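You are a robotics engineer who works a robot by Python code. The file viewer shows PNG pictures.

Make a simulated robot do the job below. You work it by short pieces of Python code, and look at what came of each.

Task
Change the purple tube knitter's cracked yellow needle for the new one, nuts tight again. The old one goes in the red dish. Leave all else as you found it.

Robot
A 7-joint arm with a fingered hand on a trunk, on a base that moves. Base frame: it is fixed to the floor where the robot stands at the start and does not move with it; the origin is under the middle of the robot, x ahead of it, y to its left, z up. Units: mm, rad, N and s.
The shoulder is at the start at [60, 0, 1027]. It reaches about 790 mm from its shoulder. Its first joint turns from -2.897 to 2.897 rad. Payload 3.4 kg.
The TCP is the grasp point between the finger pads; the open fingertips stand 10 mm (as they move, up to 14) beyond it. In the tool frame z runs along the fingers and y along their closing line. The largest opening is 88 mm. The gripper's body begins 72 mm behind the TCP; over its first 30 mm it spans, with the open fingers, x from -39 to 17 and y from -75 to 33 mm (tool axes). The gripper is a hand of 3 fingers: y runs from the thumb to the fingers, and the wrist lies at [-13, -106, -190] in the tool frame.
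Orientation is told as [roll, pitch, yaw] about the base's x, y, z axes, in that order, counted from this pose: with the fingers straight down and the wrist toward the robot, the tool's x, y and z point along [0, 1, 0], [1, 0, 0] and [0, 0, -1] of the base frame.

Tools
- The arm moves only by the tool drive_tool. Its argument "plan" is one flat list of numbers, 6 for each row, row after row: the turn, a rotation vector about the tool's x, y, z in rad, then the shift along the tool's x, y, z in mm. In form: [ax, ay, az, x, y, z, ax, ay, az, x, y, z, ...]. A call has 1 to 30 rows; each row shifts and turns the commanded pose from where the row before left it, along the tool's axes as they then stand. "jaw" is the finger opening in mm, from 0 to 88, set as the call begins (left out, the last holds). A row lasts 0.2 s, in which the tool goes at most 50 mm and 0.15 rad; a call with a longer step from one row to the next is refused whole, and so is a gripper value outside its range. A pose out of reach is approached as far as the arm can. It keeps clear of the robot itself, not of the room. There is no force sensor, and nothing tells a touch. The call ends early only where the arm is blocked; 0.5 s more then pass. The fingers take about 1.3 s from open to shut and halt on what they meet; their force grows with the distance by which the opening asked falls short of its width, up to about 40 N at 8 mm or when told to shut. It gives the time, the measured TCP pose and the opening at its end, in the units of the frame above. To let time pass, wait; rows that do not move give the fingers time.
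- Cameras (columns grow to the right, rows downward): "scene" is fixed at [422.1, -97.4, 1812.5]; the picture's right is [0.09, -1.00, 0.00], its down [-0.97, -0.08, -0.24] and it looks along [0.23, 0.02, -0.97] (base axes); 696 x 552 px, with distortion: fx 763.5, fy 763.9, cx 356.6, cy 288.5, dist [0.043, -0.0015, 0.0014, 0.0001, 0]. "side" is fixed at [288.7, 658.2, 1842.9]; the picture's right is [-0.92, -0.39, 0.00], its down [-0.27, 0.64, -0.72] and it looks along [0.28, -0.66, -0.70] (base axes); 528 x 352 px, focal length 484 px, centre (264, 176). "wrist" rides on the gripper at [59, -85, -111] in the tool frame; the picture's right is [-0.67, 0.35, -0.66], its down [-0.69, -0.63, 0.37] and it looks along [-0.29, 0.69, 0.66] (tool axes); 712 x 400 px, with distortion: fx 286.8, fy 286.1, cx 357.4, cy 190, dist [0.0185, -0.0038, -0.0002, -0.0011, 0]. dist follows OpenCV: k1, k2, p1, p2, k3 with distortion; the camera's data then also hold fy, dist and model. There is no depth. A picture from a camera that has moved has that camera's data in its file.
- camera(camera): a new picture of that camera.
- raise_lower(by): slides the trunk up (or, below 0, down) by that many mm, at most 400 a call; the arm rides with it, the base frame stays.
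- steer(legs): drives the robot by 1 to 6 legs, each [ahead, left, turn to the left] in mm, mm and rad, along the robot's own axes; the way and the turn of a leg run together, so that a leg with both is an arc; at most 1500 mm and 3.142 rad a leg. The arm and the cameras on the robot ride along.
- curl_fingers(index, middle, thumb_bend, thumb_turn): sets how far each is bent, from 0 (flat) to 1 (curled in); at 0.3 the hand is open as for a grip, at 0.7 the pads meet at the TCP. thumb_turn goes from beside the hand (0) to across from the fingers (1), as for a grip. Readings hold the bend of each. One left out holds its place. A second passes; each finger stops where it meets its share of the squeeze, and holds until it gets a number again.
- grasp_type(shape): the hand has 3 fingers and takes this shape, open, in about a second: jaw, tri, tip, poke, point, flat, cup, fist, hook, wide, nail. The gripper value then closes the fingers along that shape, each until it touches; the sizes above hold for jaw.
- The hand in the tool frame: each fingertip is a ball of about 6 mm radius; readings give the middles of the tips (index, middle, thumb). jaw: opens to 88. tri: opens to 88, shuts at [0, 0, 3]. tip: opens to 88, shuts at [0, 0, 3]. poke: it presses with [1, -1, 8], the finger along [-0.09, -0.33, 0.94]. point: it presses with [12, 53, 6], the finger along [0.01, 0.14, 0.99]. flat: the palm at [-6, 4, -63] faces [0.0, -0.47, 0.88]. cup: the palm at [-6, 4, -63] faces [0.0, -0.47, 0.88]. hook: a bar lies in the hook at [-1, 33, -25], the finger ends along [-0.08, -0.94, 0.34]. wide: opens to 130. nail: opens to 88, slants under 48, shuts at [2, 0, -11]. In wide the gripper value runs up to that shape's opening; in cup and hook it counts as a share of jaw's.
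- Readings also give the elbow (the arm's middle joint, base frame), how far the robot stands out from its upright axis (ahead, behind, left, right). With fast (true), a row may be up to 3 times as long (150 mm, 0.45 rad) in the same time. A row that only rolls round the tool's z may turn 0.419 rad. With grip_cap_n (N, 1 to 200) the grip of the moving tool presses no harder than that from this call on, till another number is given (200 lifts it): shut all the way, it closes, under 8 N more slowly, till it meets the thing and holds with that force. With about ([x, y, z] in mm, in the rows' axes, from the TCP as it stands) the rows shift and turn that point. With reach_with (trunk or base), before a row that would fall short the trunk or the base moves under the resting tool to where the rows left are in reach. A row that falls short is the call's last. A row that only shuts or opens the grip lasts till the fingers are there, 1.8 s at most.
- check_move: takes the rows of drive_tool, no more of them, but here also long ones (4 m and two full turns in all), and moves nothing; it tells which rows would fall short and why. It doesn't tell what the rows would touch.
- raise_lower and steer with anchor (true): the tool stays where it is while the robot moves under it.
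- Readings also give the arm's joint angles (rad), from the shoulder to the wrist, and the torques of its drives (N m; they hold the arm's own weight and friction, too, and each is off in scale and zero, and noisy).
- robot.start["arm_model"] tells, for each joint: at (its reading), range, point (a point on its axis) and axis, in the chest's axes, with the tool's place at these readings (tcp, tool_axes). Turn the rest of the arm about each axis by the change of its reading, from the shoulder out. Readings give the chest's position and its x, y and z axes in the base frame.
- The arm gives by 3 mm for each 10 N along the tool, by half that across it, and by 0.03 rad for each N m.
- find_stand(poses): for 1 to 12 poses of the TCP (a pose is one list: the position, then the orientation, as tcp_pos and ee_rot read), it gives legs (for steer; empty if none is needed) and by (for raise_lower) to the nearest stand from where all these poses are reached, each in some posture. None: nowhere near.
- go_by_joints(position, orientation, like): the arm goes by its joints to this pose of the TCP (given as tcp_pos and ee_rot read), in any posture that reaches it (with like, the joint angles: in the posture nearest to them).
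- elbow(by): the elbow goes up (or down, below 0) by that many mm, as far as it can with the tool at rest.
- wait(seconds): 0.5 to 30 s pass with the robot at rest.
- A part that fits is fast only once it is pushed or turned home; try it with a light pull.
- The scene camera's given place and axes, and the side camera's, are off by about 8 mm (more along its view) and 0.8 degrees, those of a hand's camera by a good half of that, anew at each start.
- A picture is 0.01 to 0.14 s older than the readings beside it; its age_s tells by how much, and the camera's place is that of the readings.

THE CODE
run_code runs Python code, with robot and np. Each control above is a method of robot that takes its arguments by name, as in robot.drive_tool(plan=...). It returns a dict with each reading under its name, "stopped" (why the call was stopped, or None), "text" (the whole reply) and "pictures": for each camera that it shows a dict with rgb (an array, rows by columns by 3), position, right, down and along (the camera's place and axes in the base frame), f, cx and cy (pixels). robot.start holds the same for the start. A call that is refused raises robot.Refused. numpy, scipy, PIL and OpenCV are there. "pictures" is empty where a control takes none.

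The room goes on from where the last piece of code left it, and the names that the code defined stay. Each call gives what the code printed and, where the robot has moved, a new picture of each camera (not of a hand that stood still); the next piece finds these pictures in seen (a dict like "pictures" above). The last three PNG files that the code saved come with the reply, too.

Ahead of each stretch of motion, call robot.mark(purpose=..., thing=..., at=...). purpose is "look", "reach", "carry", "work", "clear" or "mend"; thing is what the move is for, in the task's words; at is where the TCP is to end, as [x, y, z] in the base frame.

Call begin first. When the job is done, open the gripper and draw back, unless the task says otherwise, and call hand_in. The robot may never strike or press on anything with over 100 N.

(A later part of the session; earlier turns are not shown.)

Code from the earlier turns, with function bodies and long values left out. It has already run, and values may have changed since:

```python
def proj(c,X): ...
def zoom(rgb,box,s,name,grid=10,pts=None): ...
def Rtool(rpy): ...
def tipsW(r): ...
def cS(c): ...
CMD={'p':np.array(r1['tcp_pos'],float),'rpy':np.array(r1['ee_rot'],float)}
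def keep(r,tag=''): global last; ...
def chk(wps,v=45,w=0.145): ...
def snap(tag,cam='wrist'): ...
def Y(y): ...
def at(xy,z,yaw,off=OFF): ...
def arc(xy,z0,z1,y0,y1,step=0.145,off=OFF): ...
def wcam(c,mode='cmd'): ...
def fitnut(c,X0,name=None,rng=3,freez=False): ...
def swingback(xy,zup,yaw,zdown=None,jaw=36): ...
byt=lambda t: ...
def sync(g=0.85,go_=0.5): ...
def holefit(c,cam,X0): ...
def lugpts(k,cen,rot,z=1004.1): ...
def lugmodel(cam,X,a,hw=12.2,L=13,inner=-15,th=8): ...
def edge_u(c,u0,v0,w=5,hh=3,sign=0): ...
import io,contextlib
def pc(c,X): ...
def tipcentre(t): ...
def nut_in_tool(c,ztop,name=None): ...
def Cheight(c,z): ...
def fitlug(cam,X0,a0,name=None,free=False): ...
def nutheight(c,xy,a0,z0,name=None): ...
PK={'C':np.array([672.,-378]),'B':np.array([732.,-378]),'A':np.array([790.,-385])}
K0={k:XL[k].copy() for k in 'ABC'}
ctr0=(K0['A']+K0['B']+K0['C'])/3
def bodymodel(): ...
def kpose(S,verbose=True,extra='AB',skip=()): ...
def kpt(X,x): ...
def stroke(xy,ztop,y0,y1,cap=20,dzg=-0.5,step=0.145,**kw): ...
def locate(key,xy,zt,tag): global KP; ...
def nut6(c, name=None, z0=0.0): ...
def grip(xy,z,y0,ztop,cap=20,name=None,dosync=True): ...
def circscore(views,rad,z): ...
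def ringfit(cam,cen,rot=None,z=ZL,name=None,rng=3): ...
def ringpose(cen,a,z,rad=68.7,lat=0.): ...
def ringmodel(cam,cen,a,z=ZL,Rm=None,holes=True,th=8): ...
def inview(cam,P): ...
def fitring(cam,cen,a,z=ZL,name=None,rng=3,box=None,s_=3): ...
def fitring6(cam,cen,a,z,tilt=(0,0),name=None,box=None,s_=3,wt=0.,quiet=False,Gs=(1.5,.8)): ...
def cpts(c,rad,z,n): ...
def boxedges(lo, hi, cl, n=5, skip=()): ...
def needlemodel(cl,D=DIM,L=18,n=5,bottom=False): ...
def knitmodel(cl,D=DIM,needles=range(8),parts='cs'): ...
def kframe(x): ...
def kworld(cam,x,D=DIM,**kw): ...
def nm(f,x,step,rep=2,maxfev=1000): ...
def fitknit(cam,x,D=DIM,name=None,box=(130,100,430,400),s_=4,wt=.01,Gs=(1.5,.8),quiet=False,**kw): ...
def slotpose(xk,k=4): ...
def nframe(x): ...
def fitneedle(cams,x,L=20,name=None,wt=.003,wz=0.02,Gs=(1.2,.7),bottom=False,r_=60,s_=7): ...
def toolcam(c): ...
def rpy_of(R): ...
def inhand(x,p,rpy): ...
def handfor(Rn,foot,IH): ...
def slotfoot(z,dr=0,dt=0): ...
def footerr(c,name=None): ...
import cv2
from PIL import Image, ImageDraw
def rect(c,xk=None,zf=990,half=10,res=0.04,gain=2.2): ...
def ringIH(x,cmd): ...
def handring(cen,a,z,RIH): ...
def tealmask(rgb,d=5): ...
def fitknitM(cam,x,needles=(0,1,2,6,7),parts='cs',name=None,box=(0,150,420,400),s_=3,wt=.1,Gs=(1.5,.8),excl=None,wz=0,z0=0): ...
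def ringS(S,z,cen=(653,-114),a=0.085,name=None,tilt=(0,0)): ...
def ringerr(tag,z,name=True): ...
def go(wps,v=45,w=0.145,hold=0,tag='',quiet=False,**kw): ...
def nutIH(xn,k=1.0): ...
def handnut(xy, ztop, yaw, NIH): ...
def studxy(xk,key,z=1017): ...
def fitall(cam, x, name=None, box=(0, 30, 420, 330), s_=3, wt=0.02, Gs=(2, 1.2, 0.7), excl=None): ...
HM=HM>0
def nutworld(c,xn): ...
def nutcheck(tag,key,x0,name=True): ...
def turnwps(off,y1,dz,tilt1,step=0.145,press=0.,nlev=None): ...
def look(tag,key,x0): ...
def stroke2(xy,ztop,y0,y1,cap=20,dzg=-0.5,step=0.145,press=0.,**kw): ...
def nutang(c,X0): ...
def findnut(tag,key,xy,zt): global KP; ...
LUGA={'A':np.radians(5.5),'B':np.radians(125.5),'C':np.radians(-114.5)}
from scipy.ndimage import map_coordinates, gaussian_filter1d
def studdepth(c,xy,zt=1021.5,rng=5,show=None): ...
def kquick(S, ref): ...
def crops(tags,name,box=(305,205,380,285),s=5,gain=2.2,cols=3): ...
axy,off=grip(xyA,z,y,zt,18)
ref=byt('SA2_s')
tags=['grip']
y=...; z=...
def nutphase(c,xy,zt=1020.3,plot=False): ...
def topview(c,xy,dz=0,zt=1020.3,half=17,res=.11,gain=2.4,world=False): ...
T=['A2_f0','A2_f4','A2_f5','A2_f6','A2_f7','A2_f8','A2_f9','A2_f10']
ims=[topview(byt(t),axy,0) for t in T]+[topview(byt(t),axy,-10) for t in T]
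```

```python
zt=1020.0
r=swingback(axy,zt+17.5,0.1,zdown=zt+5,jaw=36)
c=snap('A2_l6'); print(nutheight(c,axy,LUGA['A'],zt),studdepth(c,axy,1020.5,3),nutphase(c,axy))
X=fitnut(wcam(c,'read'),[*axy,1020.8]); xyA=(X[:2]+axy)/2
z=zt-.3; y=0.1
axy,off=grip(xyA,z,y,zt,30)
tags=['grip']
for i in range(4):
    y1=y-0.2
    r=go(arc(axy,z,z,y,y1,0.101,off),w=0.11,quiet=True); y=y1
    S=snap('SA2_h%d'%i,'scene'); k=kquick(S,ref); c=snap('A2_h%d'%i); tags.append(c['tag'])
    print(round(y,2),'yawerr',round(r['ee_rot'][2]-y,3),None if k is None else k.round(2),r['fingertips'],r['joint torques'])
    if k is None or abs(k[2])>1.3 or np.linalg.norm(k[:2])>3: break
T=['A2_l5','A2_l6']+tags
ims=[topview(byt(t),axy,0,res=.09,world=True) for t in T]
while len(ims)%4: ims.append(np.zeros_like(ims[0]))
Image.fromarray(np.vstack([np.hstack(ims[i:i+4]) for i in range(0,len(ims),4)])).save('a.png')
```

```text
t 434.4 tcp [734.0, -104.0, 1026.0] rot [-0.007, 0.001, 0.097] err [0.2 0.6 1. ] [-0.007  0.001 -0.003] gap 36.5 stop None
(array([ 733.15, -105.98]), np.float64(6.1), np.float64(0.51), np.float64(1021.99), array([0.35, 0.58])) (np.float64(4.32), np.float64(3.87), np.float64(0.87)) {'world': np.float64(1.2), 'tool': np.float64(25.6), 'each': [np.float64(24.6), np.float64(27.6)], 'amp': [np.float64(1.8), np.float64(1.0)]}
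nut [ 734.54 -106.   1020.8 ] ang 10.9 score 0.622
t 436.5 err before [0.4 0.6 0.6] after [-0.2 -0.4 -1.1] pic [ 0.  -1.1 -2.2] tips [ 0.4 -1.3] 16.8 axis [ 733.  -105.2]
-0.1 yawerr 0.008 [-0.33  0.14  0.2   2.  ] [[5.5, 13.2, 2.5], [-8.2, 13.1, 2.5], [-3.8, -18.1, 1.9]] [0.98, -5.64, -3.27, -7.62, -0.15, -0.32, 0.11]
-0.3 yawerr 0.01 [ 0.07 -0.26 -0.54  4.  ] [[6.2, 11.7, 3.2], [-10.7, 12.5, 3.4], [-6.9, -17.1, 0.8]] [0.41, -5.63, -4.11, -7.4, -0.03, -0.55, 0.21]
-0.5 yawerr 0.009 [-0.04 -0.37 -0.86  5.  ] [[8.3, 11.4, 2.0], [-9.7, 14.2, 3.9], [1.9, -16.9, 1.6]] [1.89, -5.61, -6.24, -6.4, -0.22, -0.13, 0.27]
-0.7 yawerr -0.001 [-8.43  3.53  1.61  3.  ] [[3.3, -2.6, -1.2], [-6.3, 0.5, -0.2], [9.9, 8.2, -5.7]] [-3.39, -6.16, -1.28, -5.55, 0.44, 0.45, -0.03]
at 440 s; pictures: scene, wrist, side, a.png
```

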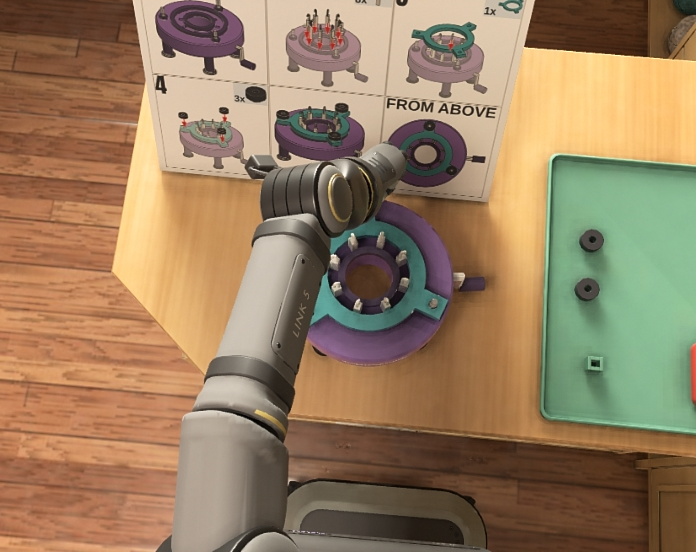

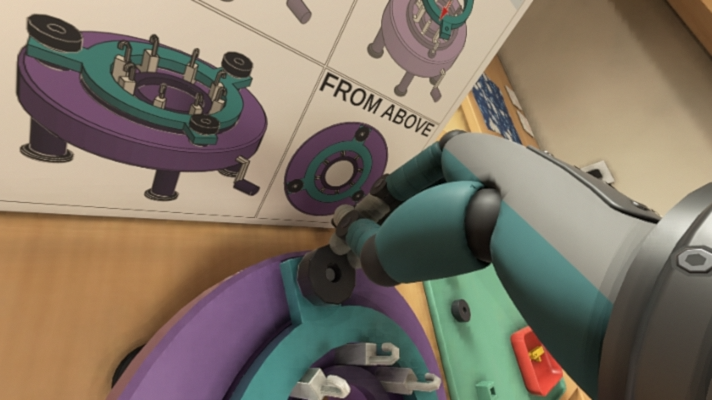

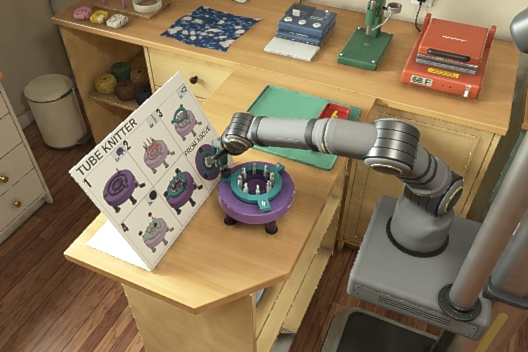

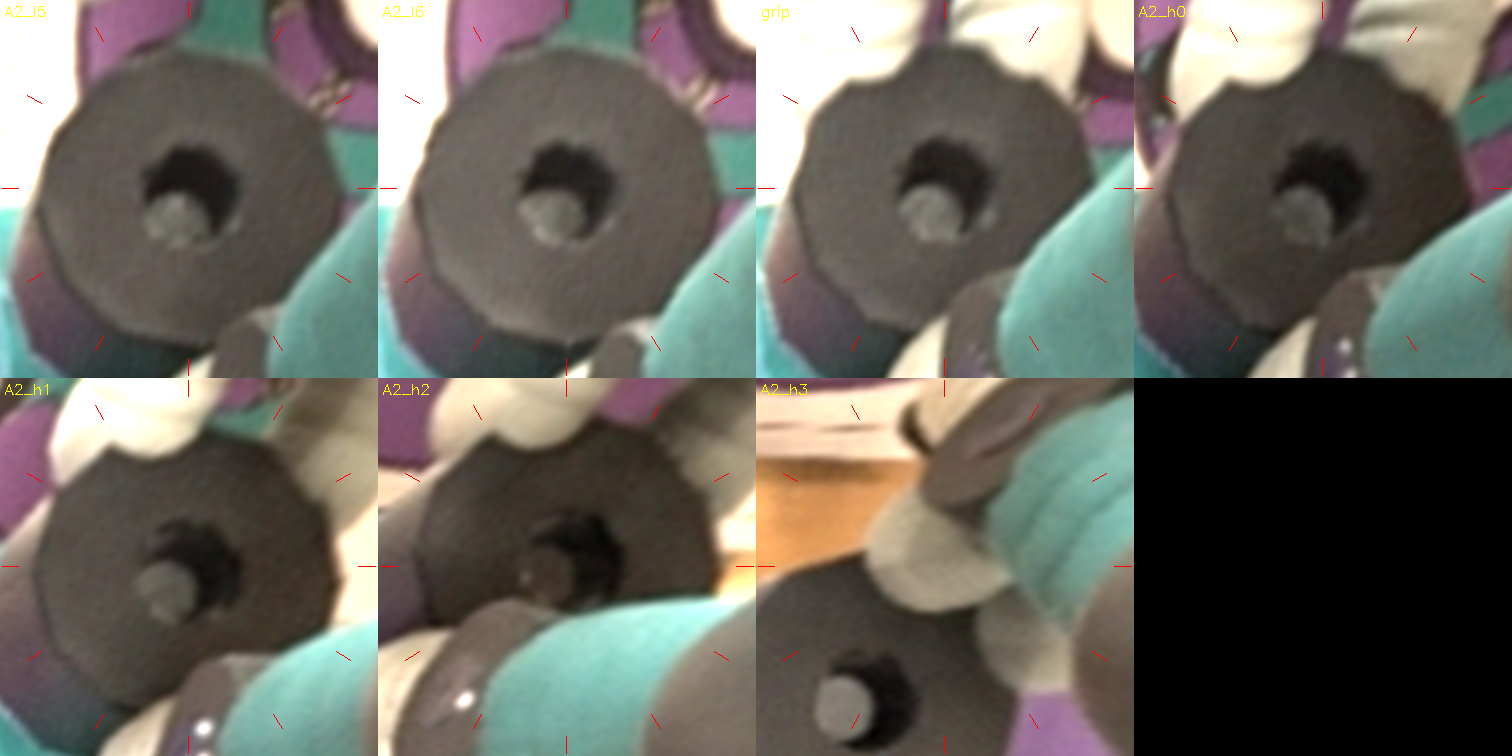

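```python
c=byt('A2_h3'); cam=wcam(c,'read')
X=fitnut(cam,[723,-96,1020.5],'a.png',rng=6)
print('nut in tool',(Rtool(last['ee_rot']).T@(X-np.array(last['tcp_pos']))).round(1)); print(tipsW(last)); print(last['text'])
S=byt('SA2_h3'); zoom(S['rgb'],(270,180,500,380),5,'b.png',grid=20)
```

```text
nut [ 723.45  -98.77 1020.5 ] ang 0.9 score 0.528
nut in tool [ -1.1 -16.2  -0.3]
[[ 736.635 -104.203 1021.509]
 [ 732.818 -113.537 1020.47 ]
 [ 749.12  -106.134 1026.074]]
t: 440.3
tcp_pos: [736.5, -108.4, 1020.3]
ee_rot: [0.005, -0.003, -0.701]
finger_gap: 5.3
shape: jaw
bend: [0.74, 0.73, 0.73, 0.97]
fingertips: [[3.3, -2.6, -1.2], [-6.3, 0.5, -0.2], [9.9, 8.2, -5.7]]
joint angles: [-1.168, 0.66, -1.157, 1.667, 0.136, 0.74, 0.859]
joint torques: [-3.39, -6.16, -1.28, -5.55, 0.44, 0.45, -0.03]
elbow: [343.5, -31.9, 1284.5]
joints allow a turn about the tool's z of: [1.396, -2.793]
trunk travel left (down, up): [-560.0, 30.0]
robot x, y, heading: [185.1, -173.3, -0.004]
stands out: [585.0, 270.0, 276.0, 275.0]
chest position: [186.9, -174.4, 1086.1]
chest axes: [[1.0, -0.0039, -0.0005], [0.0039, 1.0, -0.0004], [0.0005, 0.0004, 1.0]]
at 440 s; pictures: a.png, b.png
```

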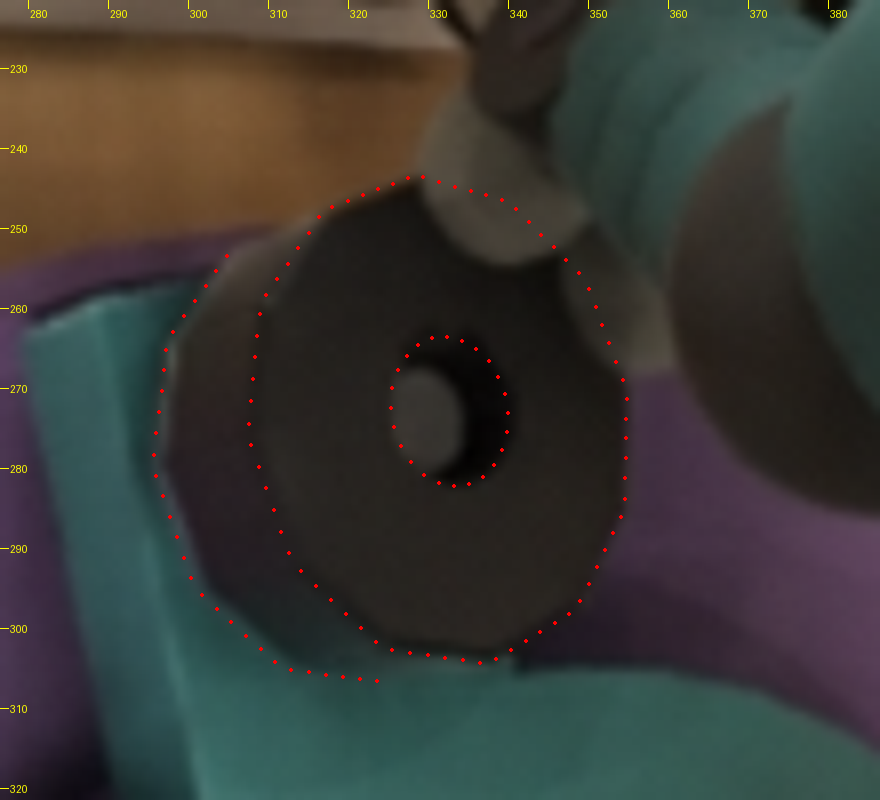

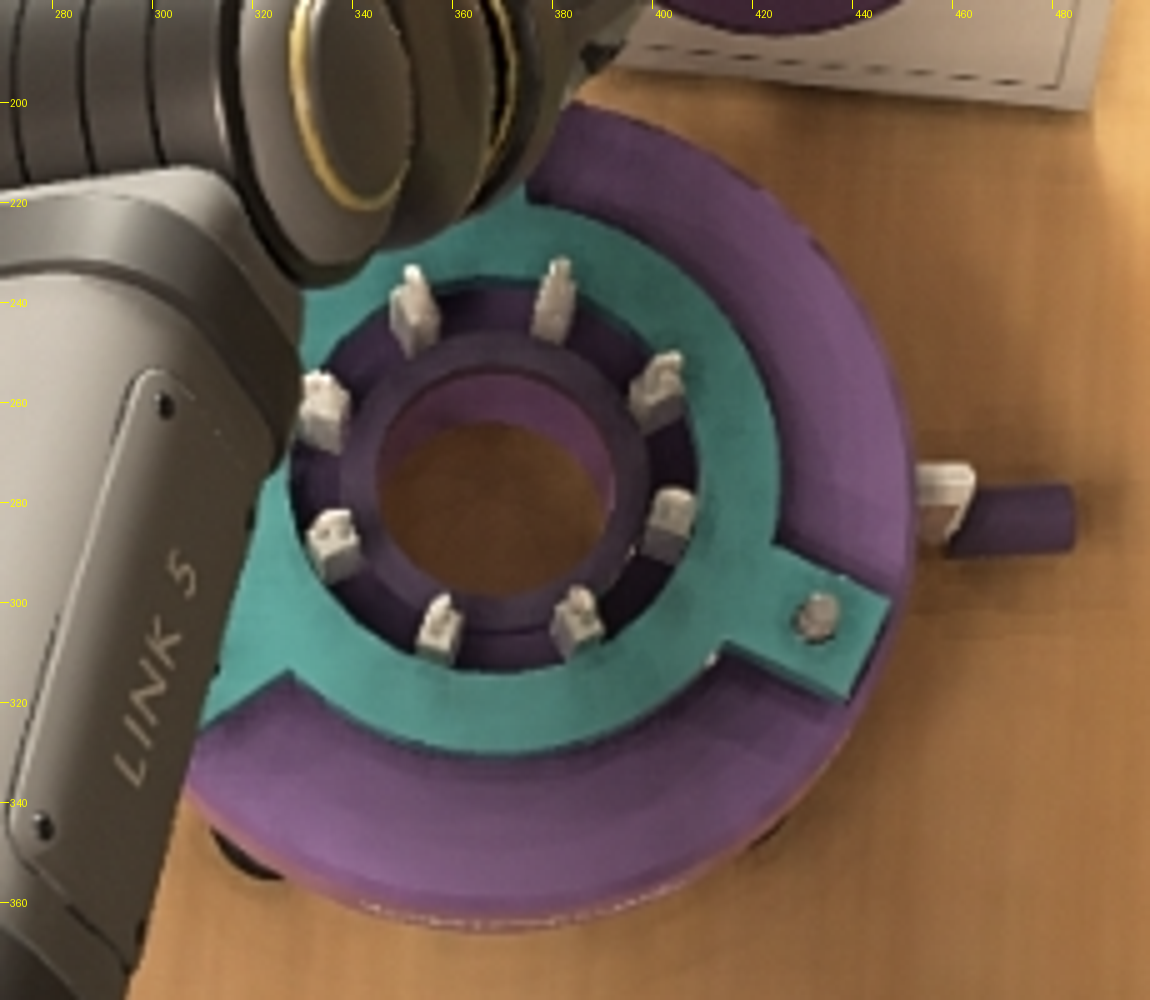

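```python
robot.mark(purpose='clear',thing='nut',at=[738,-109,1048])
p=CMD['p'].copy()
go([(p+[1.5,-1.2,8],CMD['rpy'],8),(p+[2,-3,28],CMD['rpy']+[0,0,.05],20)],grip_cap_n=8)
sync(.8,1.0)
for yp in (1.25,1.1,0.95,0.8):
    pa,ra=at(PK['B'],920.3,yp)
    wps=[((738,-200,1062),Y(-0.2)),((737,-320,1020),Y(yp-0.55)),(pa+[0,8,50],Y(yp-0.12)),(pa+[0,0,18],ra,14)]
    t=chk(wps+[(pa,ra)],40,0.145); print(yp,t[:90])
    if 'every row' in t: break
robot.mark(purpose='reach',thing='nut',at=[float(v) for v in pa])
go(wps,v=40,jaw=38)
c=snap('B2_above'); XB=fitnut(wcam(c,'read'),[*PK['B'],920.5],'a.png',rng=4)
S_A=snap('S_Adone','scene')
xs=fitall(cS(S_A),np.r_[646,-109.5,0,np.radians(8)*70,0,0],'b.png',box=(280,185,470,365),s_=6,wt=1,Gs=(2,1.2,.7))
```

```text
t 441.8 tcp [737.0, -110.7, 1047.8] rot [0.005, 0.002, -0.65] err [ 0.8 -1.5  0.1] [0.005 0.002 0.   ] gap 0.0 stop None
1.25 every row is in reach
fingertips at the last pose, as now bent (base frame): [[730.0, -382
t 445.7 tcp [735.0, -381.0, 938.6] rot [0.003, 0.002, 1.249] err [-0.2  1.   0.3] [ 0.003  0.002 -0.001] gap 36.6 stop None
nut [ 737.04 -380.54  920.5 ] ang 5.3 score 0.752
all [ 646.43 -109.49   -1.84] ang 8.29 tilt [ 0. -0.] ring [0.03 0.43 0.01] score 0.88 857
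at 446 s; pictures: scene, wrist, side, a.png, b.png
```

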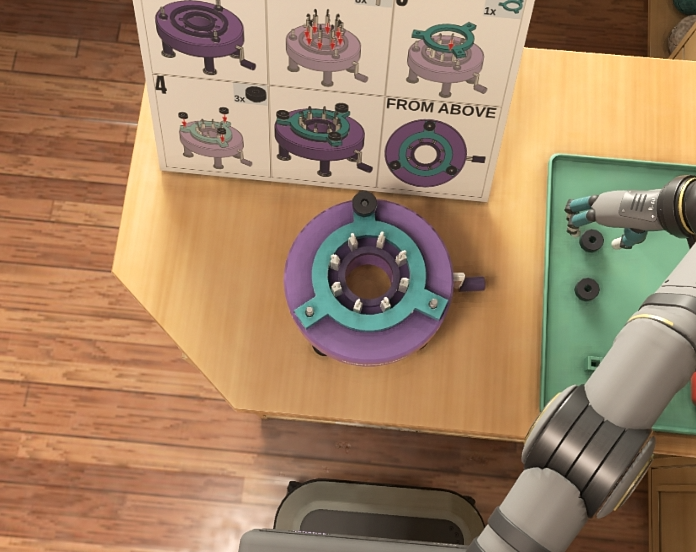

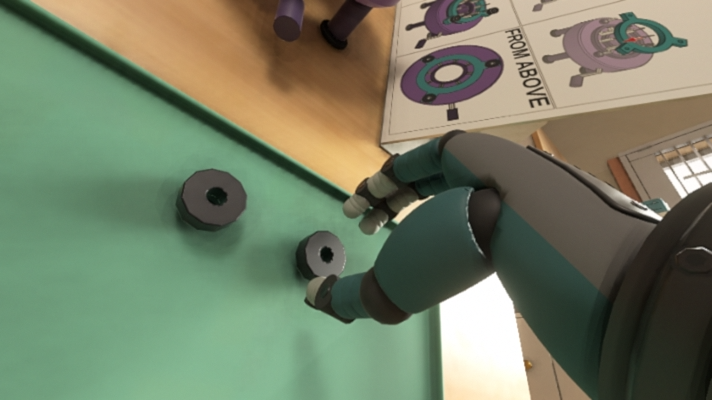

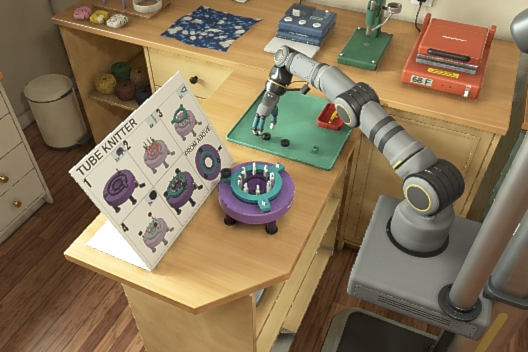

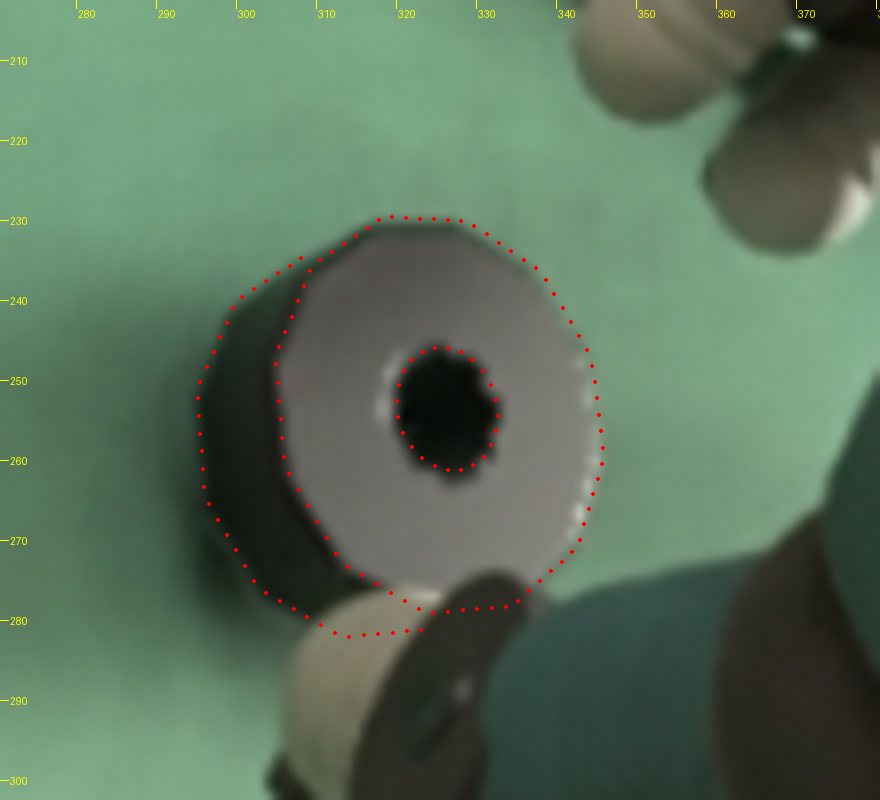

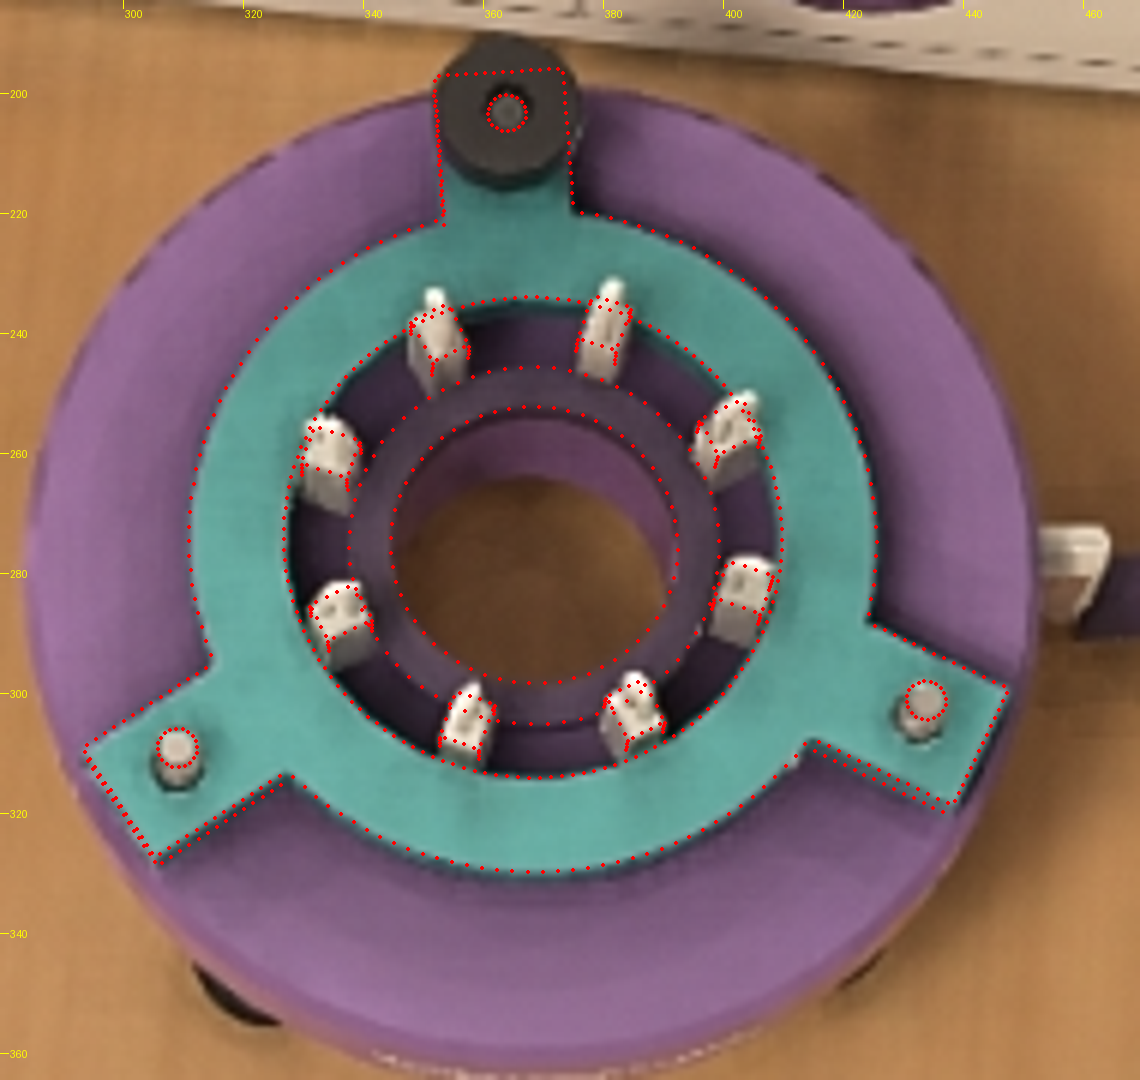

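```python
xs2=fitall(cS(S_A),np.r_[645.9,-109.5,0,np.radians(8.3)*70,0,0],wt=1,Gs=(.7,))
KC=np.array([645.95,-109.45]); KA=np.radians(8.3)
SB=KC+78*np.array([np.cos(KA+2.0944),np.sin(KA+2.0944)]); SC=KC+78*np.array([np.cos(KA-2.0944),np.sin(KA-2.0944)]); print(SB,SC)
LUGA={'A':KA,'B':KA+2.0944,'C':KA-2.0944}
KP=np.r_[KC-ctr0[:2],KA-np.radians(6.15)]; print(KP,kpt(K0['B'],KP),kpt(K0['C'],KP))
sync(.7,1.0)
pa,ra=at(XB[:2]+[-0.3,-0.4],920.0,yp,off=np.array([-1.5,0,0]))
go([(pa+[0,0,7],ra,8),(pa,ra,5)])
c=snap('B2_low'); print(nut_in_tool(c,920.5).round(2)); xref=nut6(c)
go([],hold=1,jaw=0,grip_cap_n=7)
robot.mark(purpose='carry',thing='nut',at=[float(SB[0]),float(SB[1]),1024.5])
p=CMD['p'].copy()
go([(p+[0,0,6],CMD['rpy'],6),(p+[-3,6,30],CMD['rpy']+[0,0,.1],14)])
c=snap('B2_up'); xn=nut6(c,'a.png')
NIH=nutIH(xn,0.6); ph,rh=handnut(SB,1036.5,2.95,NIH); print(ph,rh)
wps=[((715,-320,1020),Y(1.6)),((670,-200,1068),[rh[0]/2,rh[1]/2,2.2]),(ph+[14,-28,28],rh-[0,0,.15],35),(ph+[1,-3,10],rh,16),(ph,rh,6)]
print(chk(wps,38,0.145))
```

```text
all [ 646.43 -109.49   -1.84] ang 8.29 tilt [ 0. -0.] ring [0.03 0.43 0.  ] score 0.88 857
[597.607 -48.238] [ 617.109 -181.922]
[-6.513  7.64   0.038] [597.661 -47.996] [ 617.371 -181.864]
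t 446.9 tcp [735.1, -379.9, 919.9] rot [-0.005, -0.002, 1.249] err [-0.2  0.6 -0.1] [-0.005 -0.002 -0.001] gap 36.6 stop None
[-1.8  -0.14 -0.59]
in hand [-2.7  0.9  1. ] tilt deg [-2.1  2.8] score 0.81 tips [-3.  -0.1]
t 448.3 tcp [735.1, -379.9, 919.9] rot [-0.005, -0.002, 1.249] err [-0.2  0.6 -0.1] [-0.005 -0.002 -0.001] gap 20.2 stop None
t 449.4 tcp [732.6, -374.6, 949.7] rot [-0.006, -0.003, 1.349] err [ 0.3 -0.1 -0.3] [-0.006 -0.003 -0.001] gap 21.1 stop None
in hand [-0.9  1.3 -1.1] tilt deg [2.3 1.5] score 0.65 tips [-3.2  0.5]
[ 598.718  -49.388 1035.304] [-0.016 -0.024  2.95 ]
every row is in reach
fingertips at the last pose, as now bent (base frame): [[580.0, -52.0, 1031.0], [583.0, -37.0, 1032.0], [614.0, -52.0, 1032.0]]
at 449 s; pictures: scene, wrist, side, a.png
```

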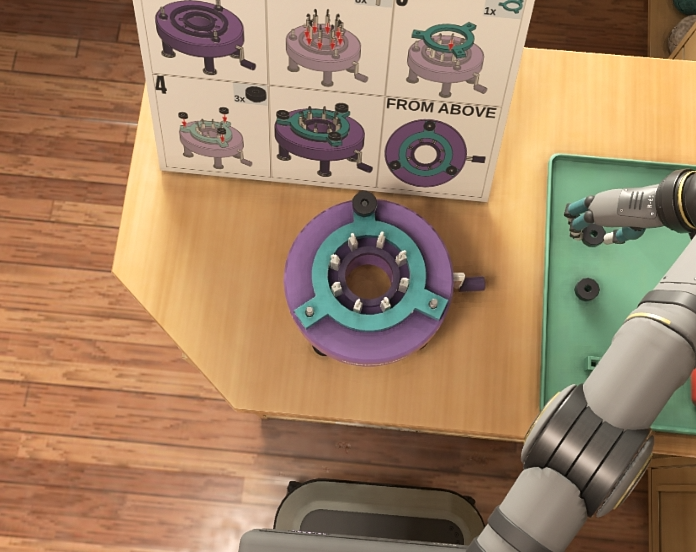

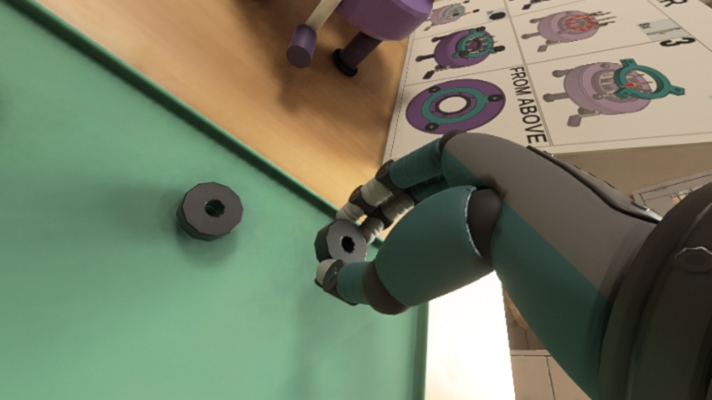

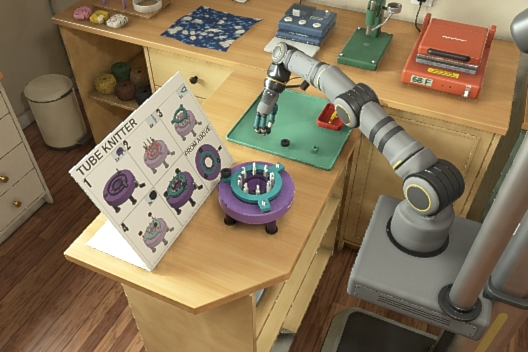

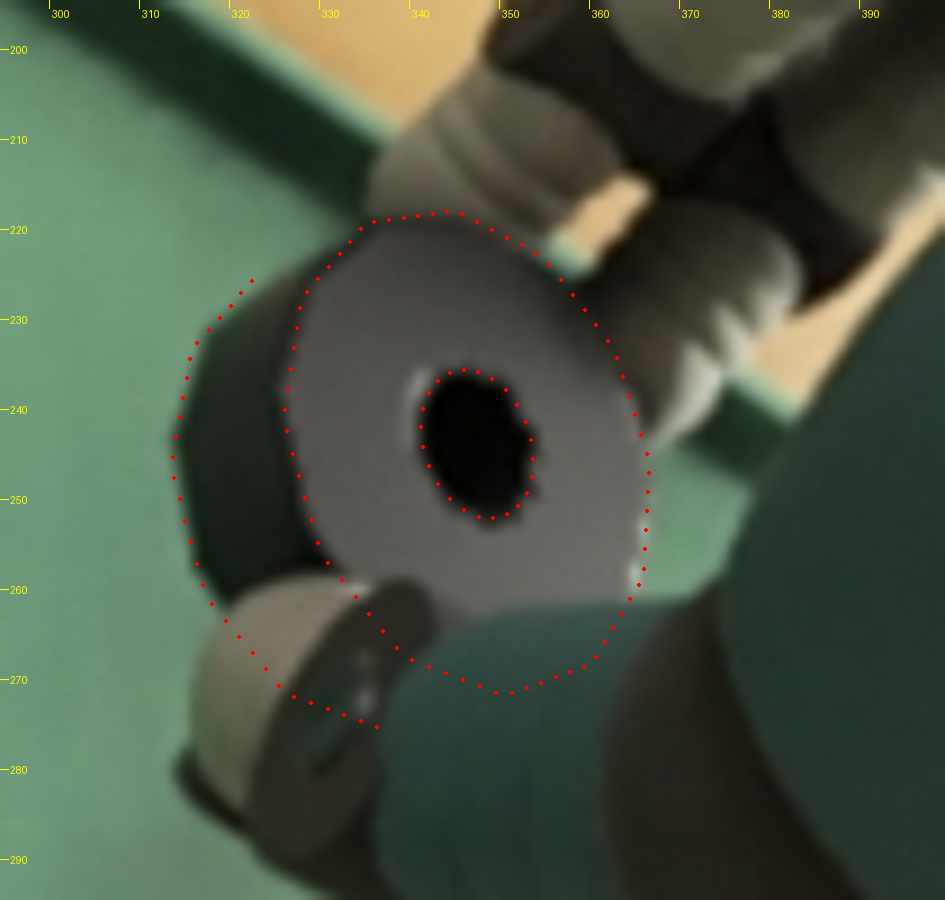

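```python
xq=xn.copy(); xq[3]=np.radians(2.0)*14; xq[4]=0
NIH=nutIH(xq,1.0); CMD['rpy'][:2]+=[-0.004,-0.002]
ph,rh=handnut(SB,1036.5,2.95,NIH); print(ph,rh)
wps=[((715,-320,1020),Y(1.6)),((670,-200,1068),[rh[0]/2,rh[1]/2,2.2]),(ph+[14,-28,28],rh-[0,0,.15],35),(ph+[1,-3,10],rh,16),(ph,rh,6)]
t=chk(wps,38,0.145); assert 'every row' in t
go(wps,v=38,hold=1)
c=snap('B2_over'); cam=wcam(c)
xa=fitall(cam,np.r_[KC,0,KA*70,0,0],'a.png',excl=HM,box=(0,0,420,400))
xn=nut6(c,'b.png'); top,ax=nutworld(c,xn); st=studxy(xa[:6],'B')
L,a_,sc=fitlug(cam,st[:2],LUGA['B'])
print('stud',st.round(2),'lug',L.round(2),'nut top',top.round(2),'axis',ax.round(3),'bottom',(top+15*ax).round(2))
S=snap('SB2_over','scene'); Xs=fitnut(cS(S),[*SB,top[2]-xa[2]],'c.png',rng=3); print('scene stud',SB)
```

```text
[ 598.702  -49.404 1035.304] [ 0.    -0.035  2.95 ]
t 453.5 tcp [598.1, -50.4, 1035.6] rot [-0.001, -0.039, 2.947] err [-0.6 -1.   0.3] [-0.001 -0.004 -0.003] gap 21.9 stop None
all [ 647.46 -108.56    0.95] ang 8.57 tilt [0.04 0.19] ring [-0.92  0.66  0.19] score 0.739 416
in hand [-1.1  1.4 -1. ] tilt deg [1.3 1. ] score 0.66 tips [-0.2  0.2]
stud [ 598.89  -47.58 1018.14] lug [ 597.2   -47.08 1005.05] nut top [ 597.58  -48.07 1036.39] axis [-0.016 -0.015 -1.   ] bottom [ 597.35  -48.28 1021.39]
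nut [ 596.29  -46.98 1035.44] ang 11.0 score 0.511
scene stud [597.607 -48.238]
at 453 s; pictures: scene, wrist, side, a.png, b.png, c.png
```

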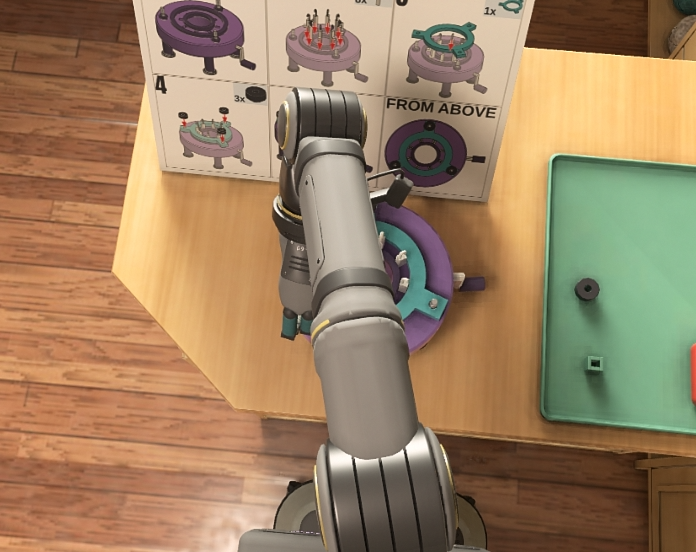

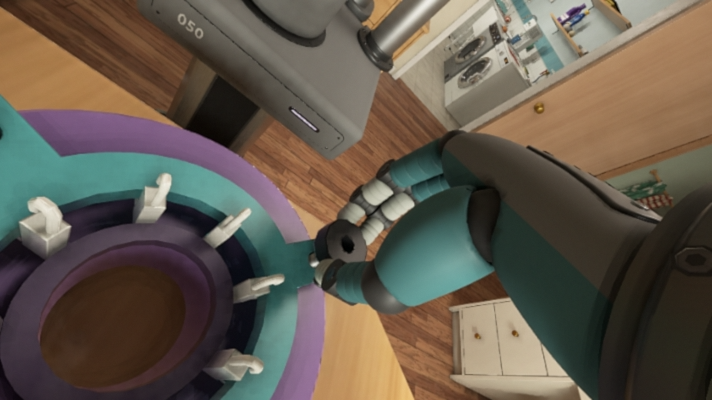

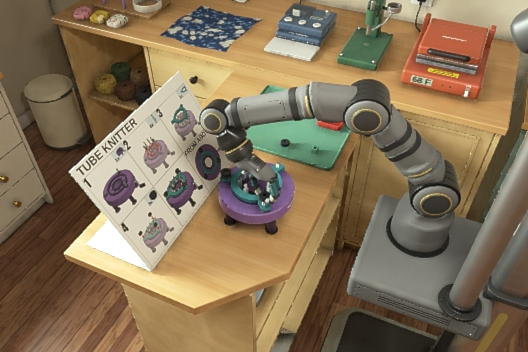

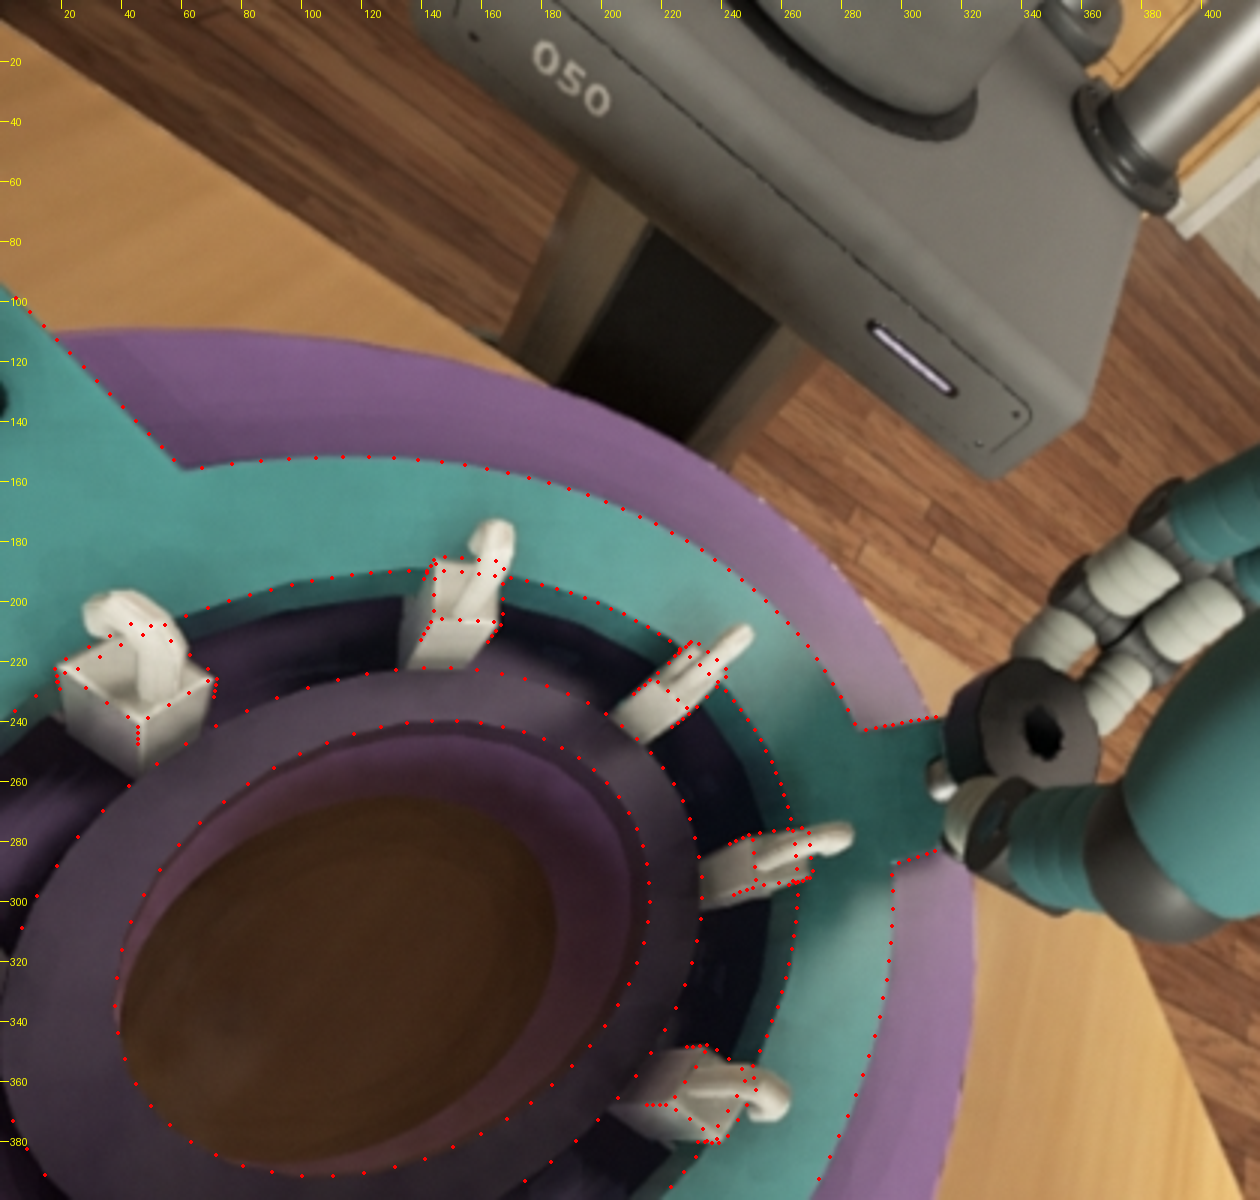

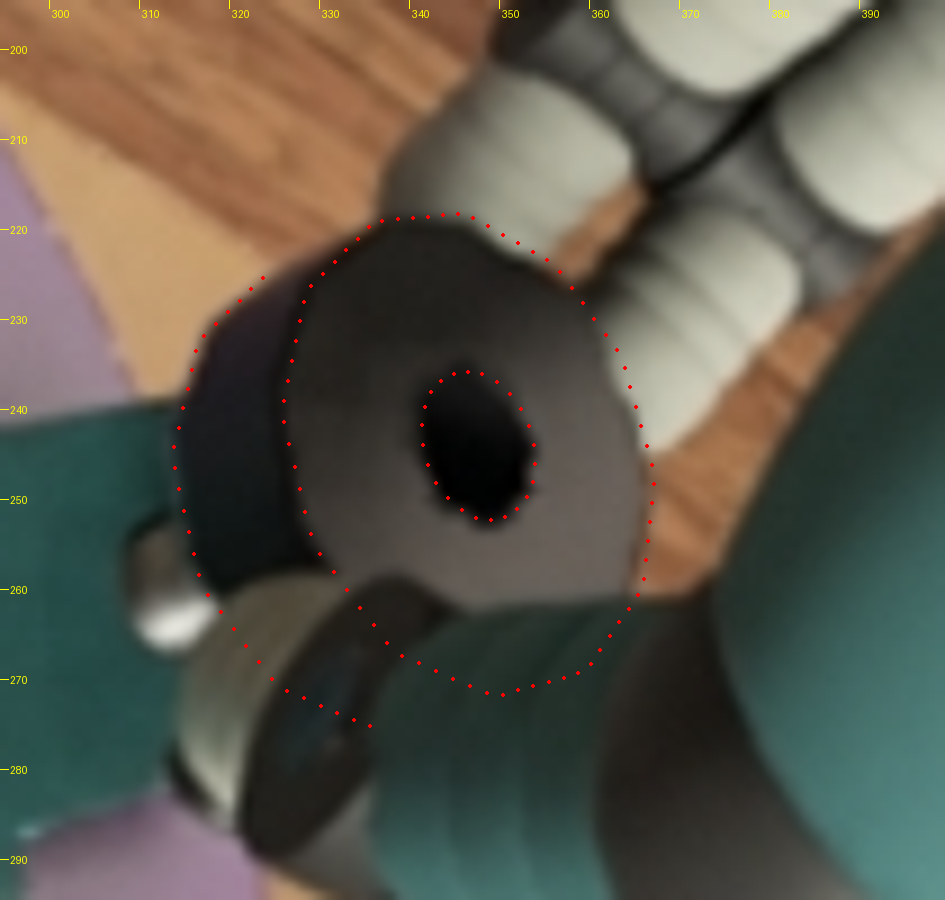

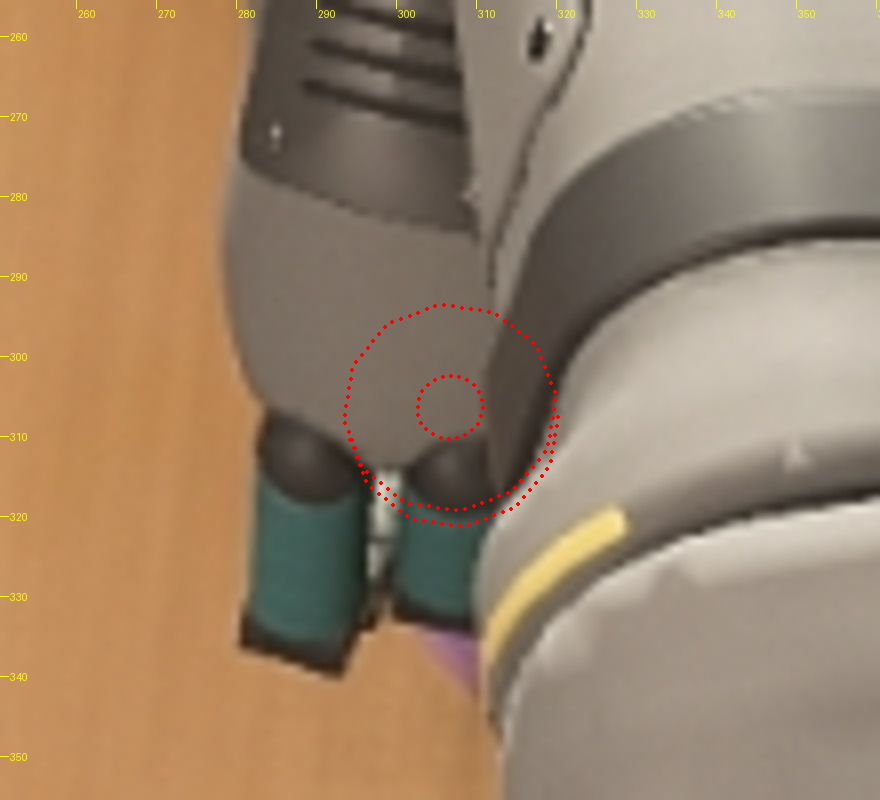

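```python
p=CMD['p']+[0.9,0.75,0]
go([(p+[0,0,-1.5],CMD['rpy'],1.5),(p+[0,0,-10.6],CMD['rpy'],2.3)],hold=1)
xa,xn,top=nutcheck('B2_on','B',xa)
print(nutheight(byt('B2_on'),SB,LUGA['B'],1025))
```

```text
t 455.1 tcp [598.6, -47.1, 1024.6] rot [0.001, -0.036, 2.949] err [-1.   1.6 -0.1] [ 0.001 -0.001 -0.001] gap 21.9 stop None
all [ 647.45 -108.72    1.65] ang 8.64 tilt [0.02 0.29] ring [-1.13  0.74  0.28] score 0.719 405
in hand [-1.4  1.8 -0.4] tilt deg [3.6 0.5] score 0.62 tips [-0.2  0.2]
stud [ 598.83  -47.8  1018.92] nut top [ 598.1   -46.89 1025.2 ] rel z 1023.55 axis [ 0.025 -0.013 -1.   ] tq [ 0.01 -8.87  0.37 -6.25  0.16  0.45  0.02]
(array([595.44, -45.43]), np.float64(129.0), np.float64(0.54), np.float64(1023.86), array([0.65, 0.66]))
at 455 s; pictures: scene, wrist, side, b.png
```

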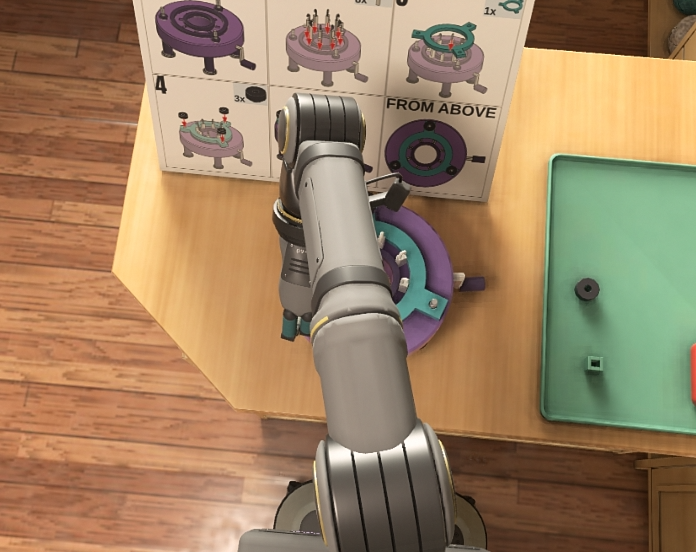

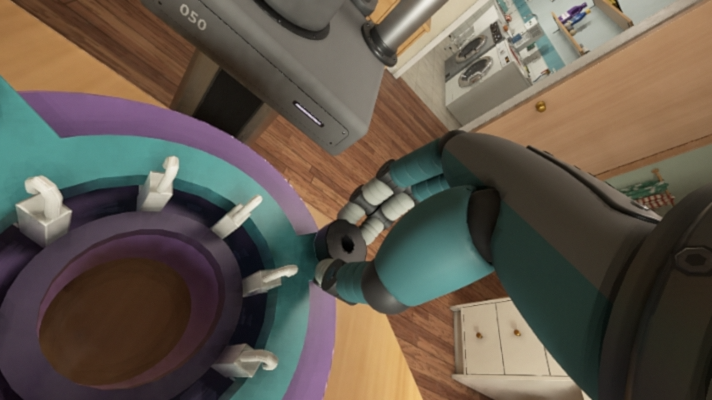

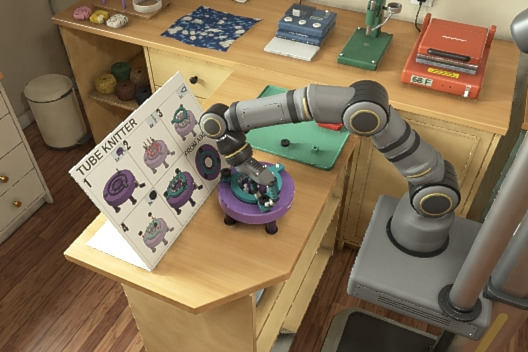

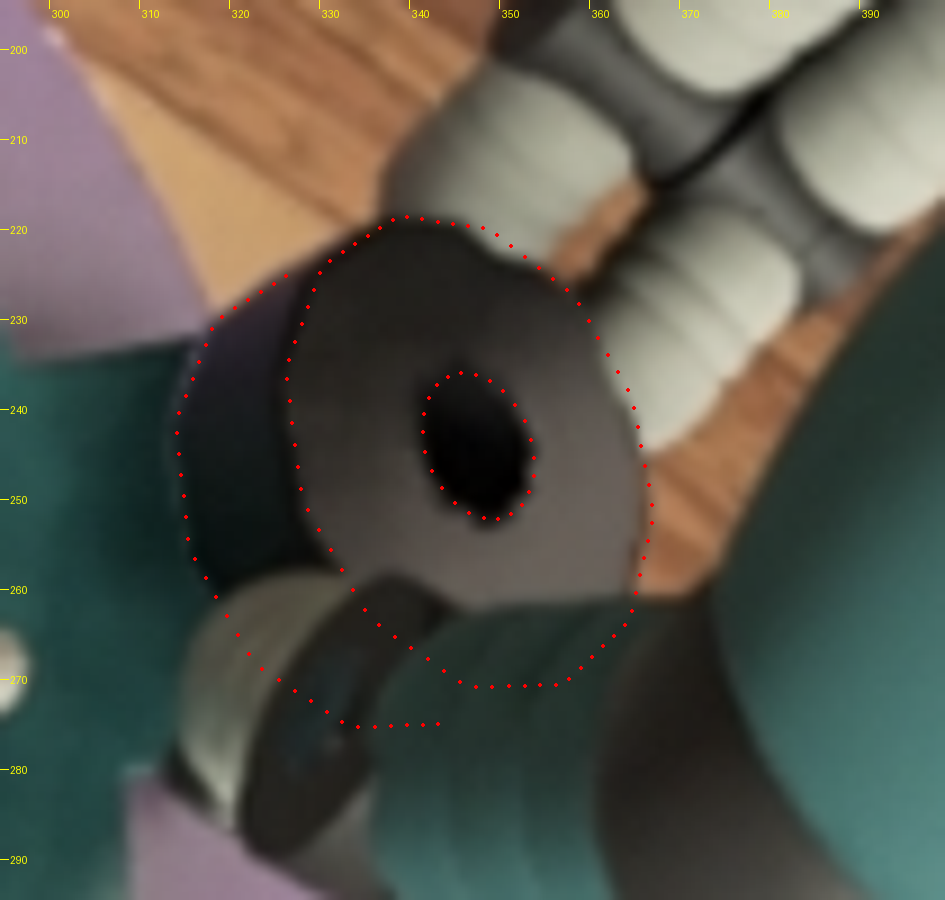

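```python
robot.mark(purpose='work',thing='nut',at=[float(SB[0]),float(SB[1]),1020.5])
offB=np.array([-0.9,0.8,3.])
wps=turnwps(offB,-2.6,-1.25*5.55/6.283,(0.0,-0.025),step=0.1851,press=0.9,nlev=14)
t=chk(wps,45,0.186); print(len(wps),t[:200]); assert 'every row' in t
go(wps,w=0.186,fast=True)
c=snap('B2_t1'); xn=nut6(c); print(nutheight(c,SB,LUGA['B'],1023.5,'a.png'))
print(kquick(snap('SB2_t1','scene'),S_A),last['joint torques'],last['joint angles'])
```

```text
30 every row is in reach
fingertips at the last pose, as now bent (base frame): [[588.0, -62.0, 1021.0], [581.0, -49.0, 1021.0], [615.0, -40.0, 1021.0]]
t 461.6 tcp [599.5, -47.2, 1023.2] rot [0.001, -0.023, -2.598] err [-0.6  0.7  0.5] [0.001 0.002 0.002] gap 18.9 stop None
in hand [-1.4  2.4  0.9] tilt deg [2.3 0.1] score 0.61 tips [0.2 1.3]
(array([597.16, -47.05]), np.float64(127.9), np.float64(0.55), np.float64(1022.95), array([-0.01, -0.18]))
[ 0.067 -0.256 -0.133  9.   ] [0.45, -8.23, -1.07, -7.38, -0.4, 0.25, 0.11] [-0.405, 0.613, 0.023, 1.293, -0.093, 1.902, 3.023]
at 462 s; pictures: scene, wrist, side, a.png
```

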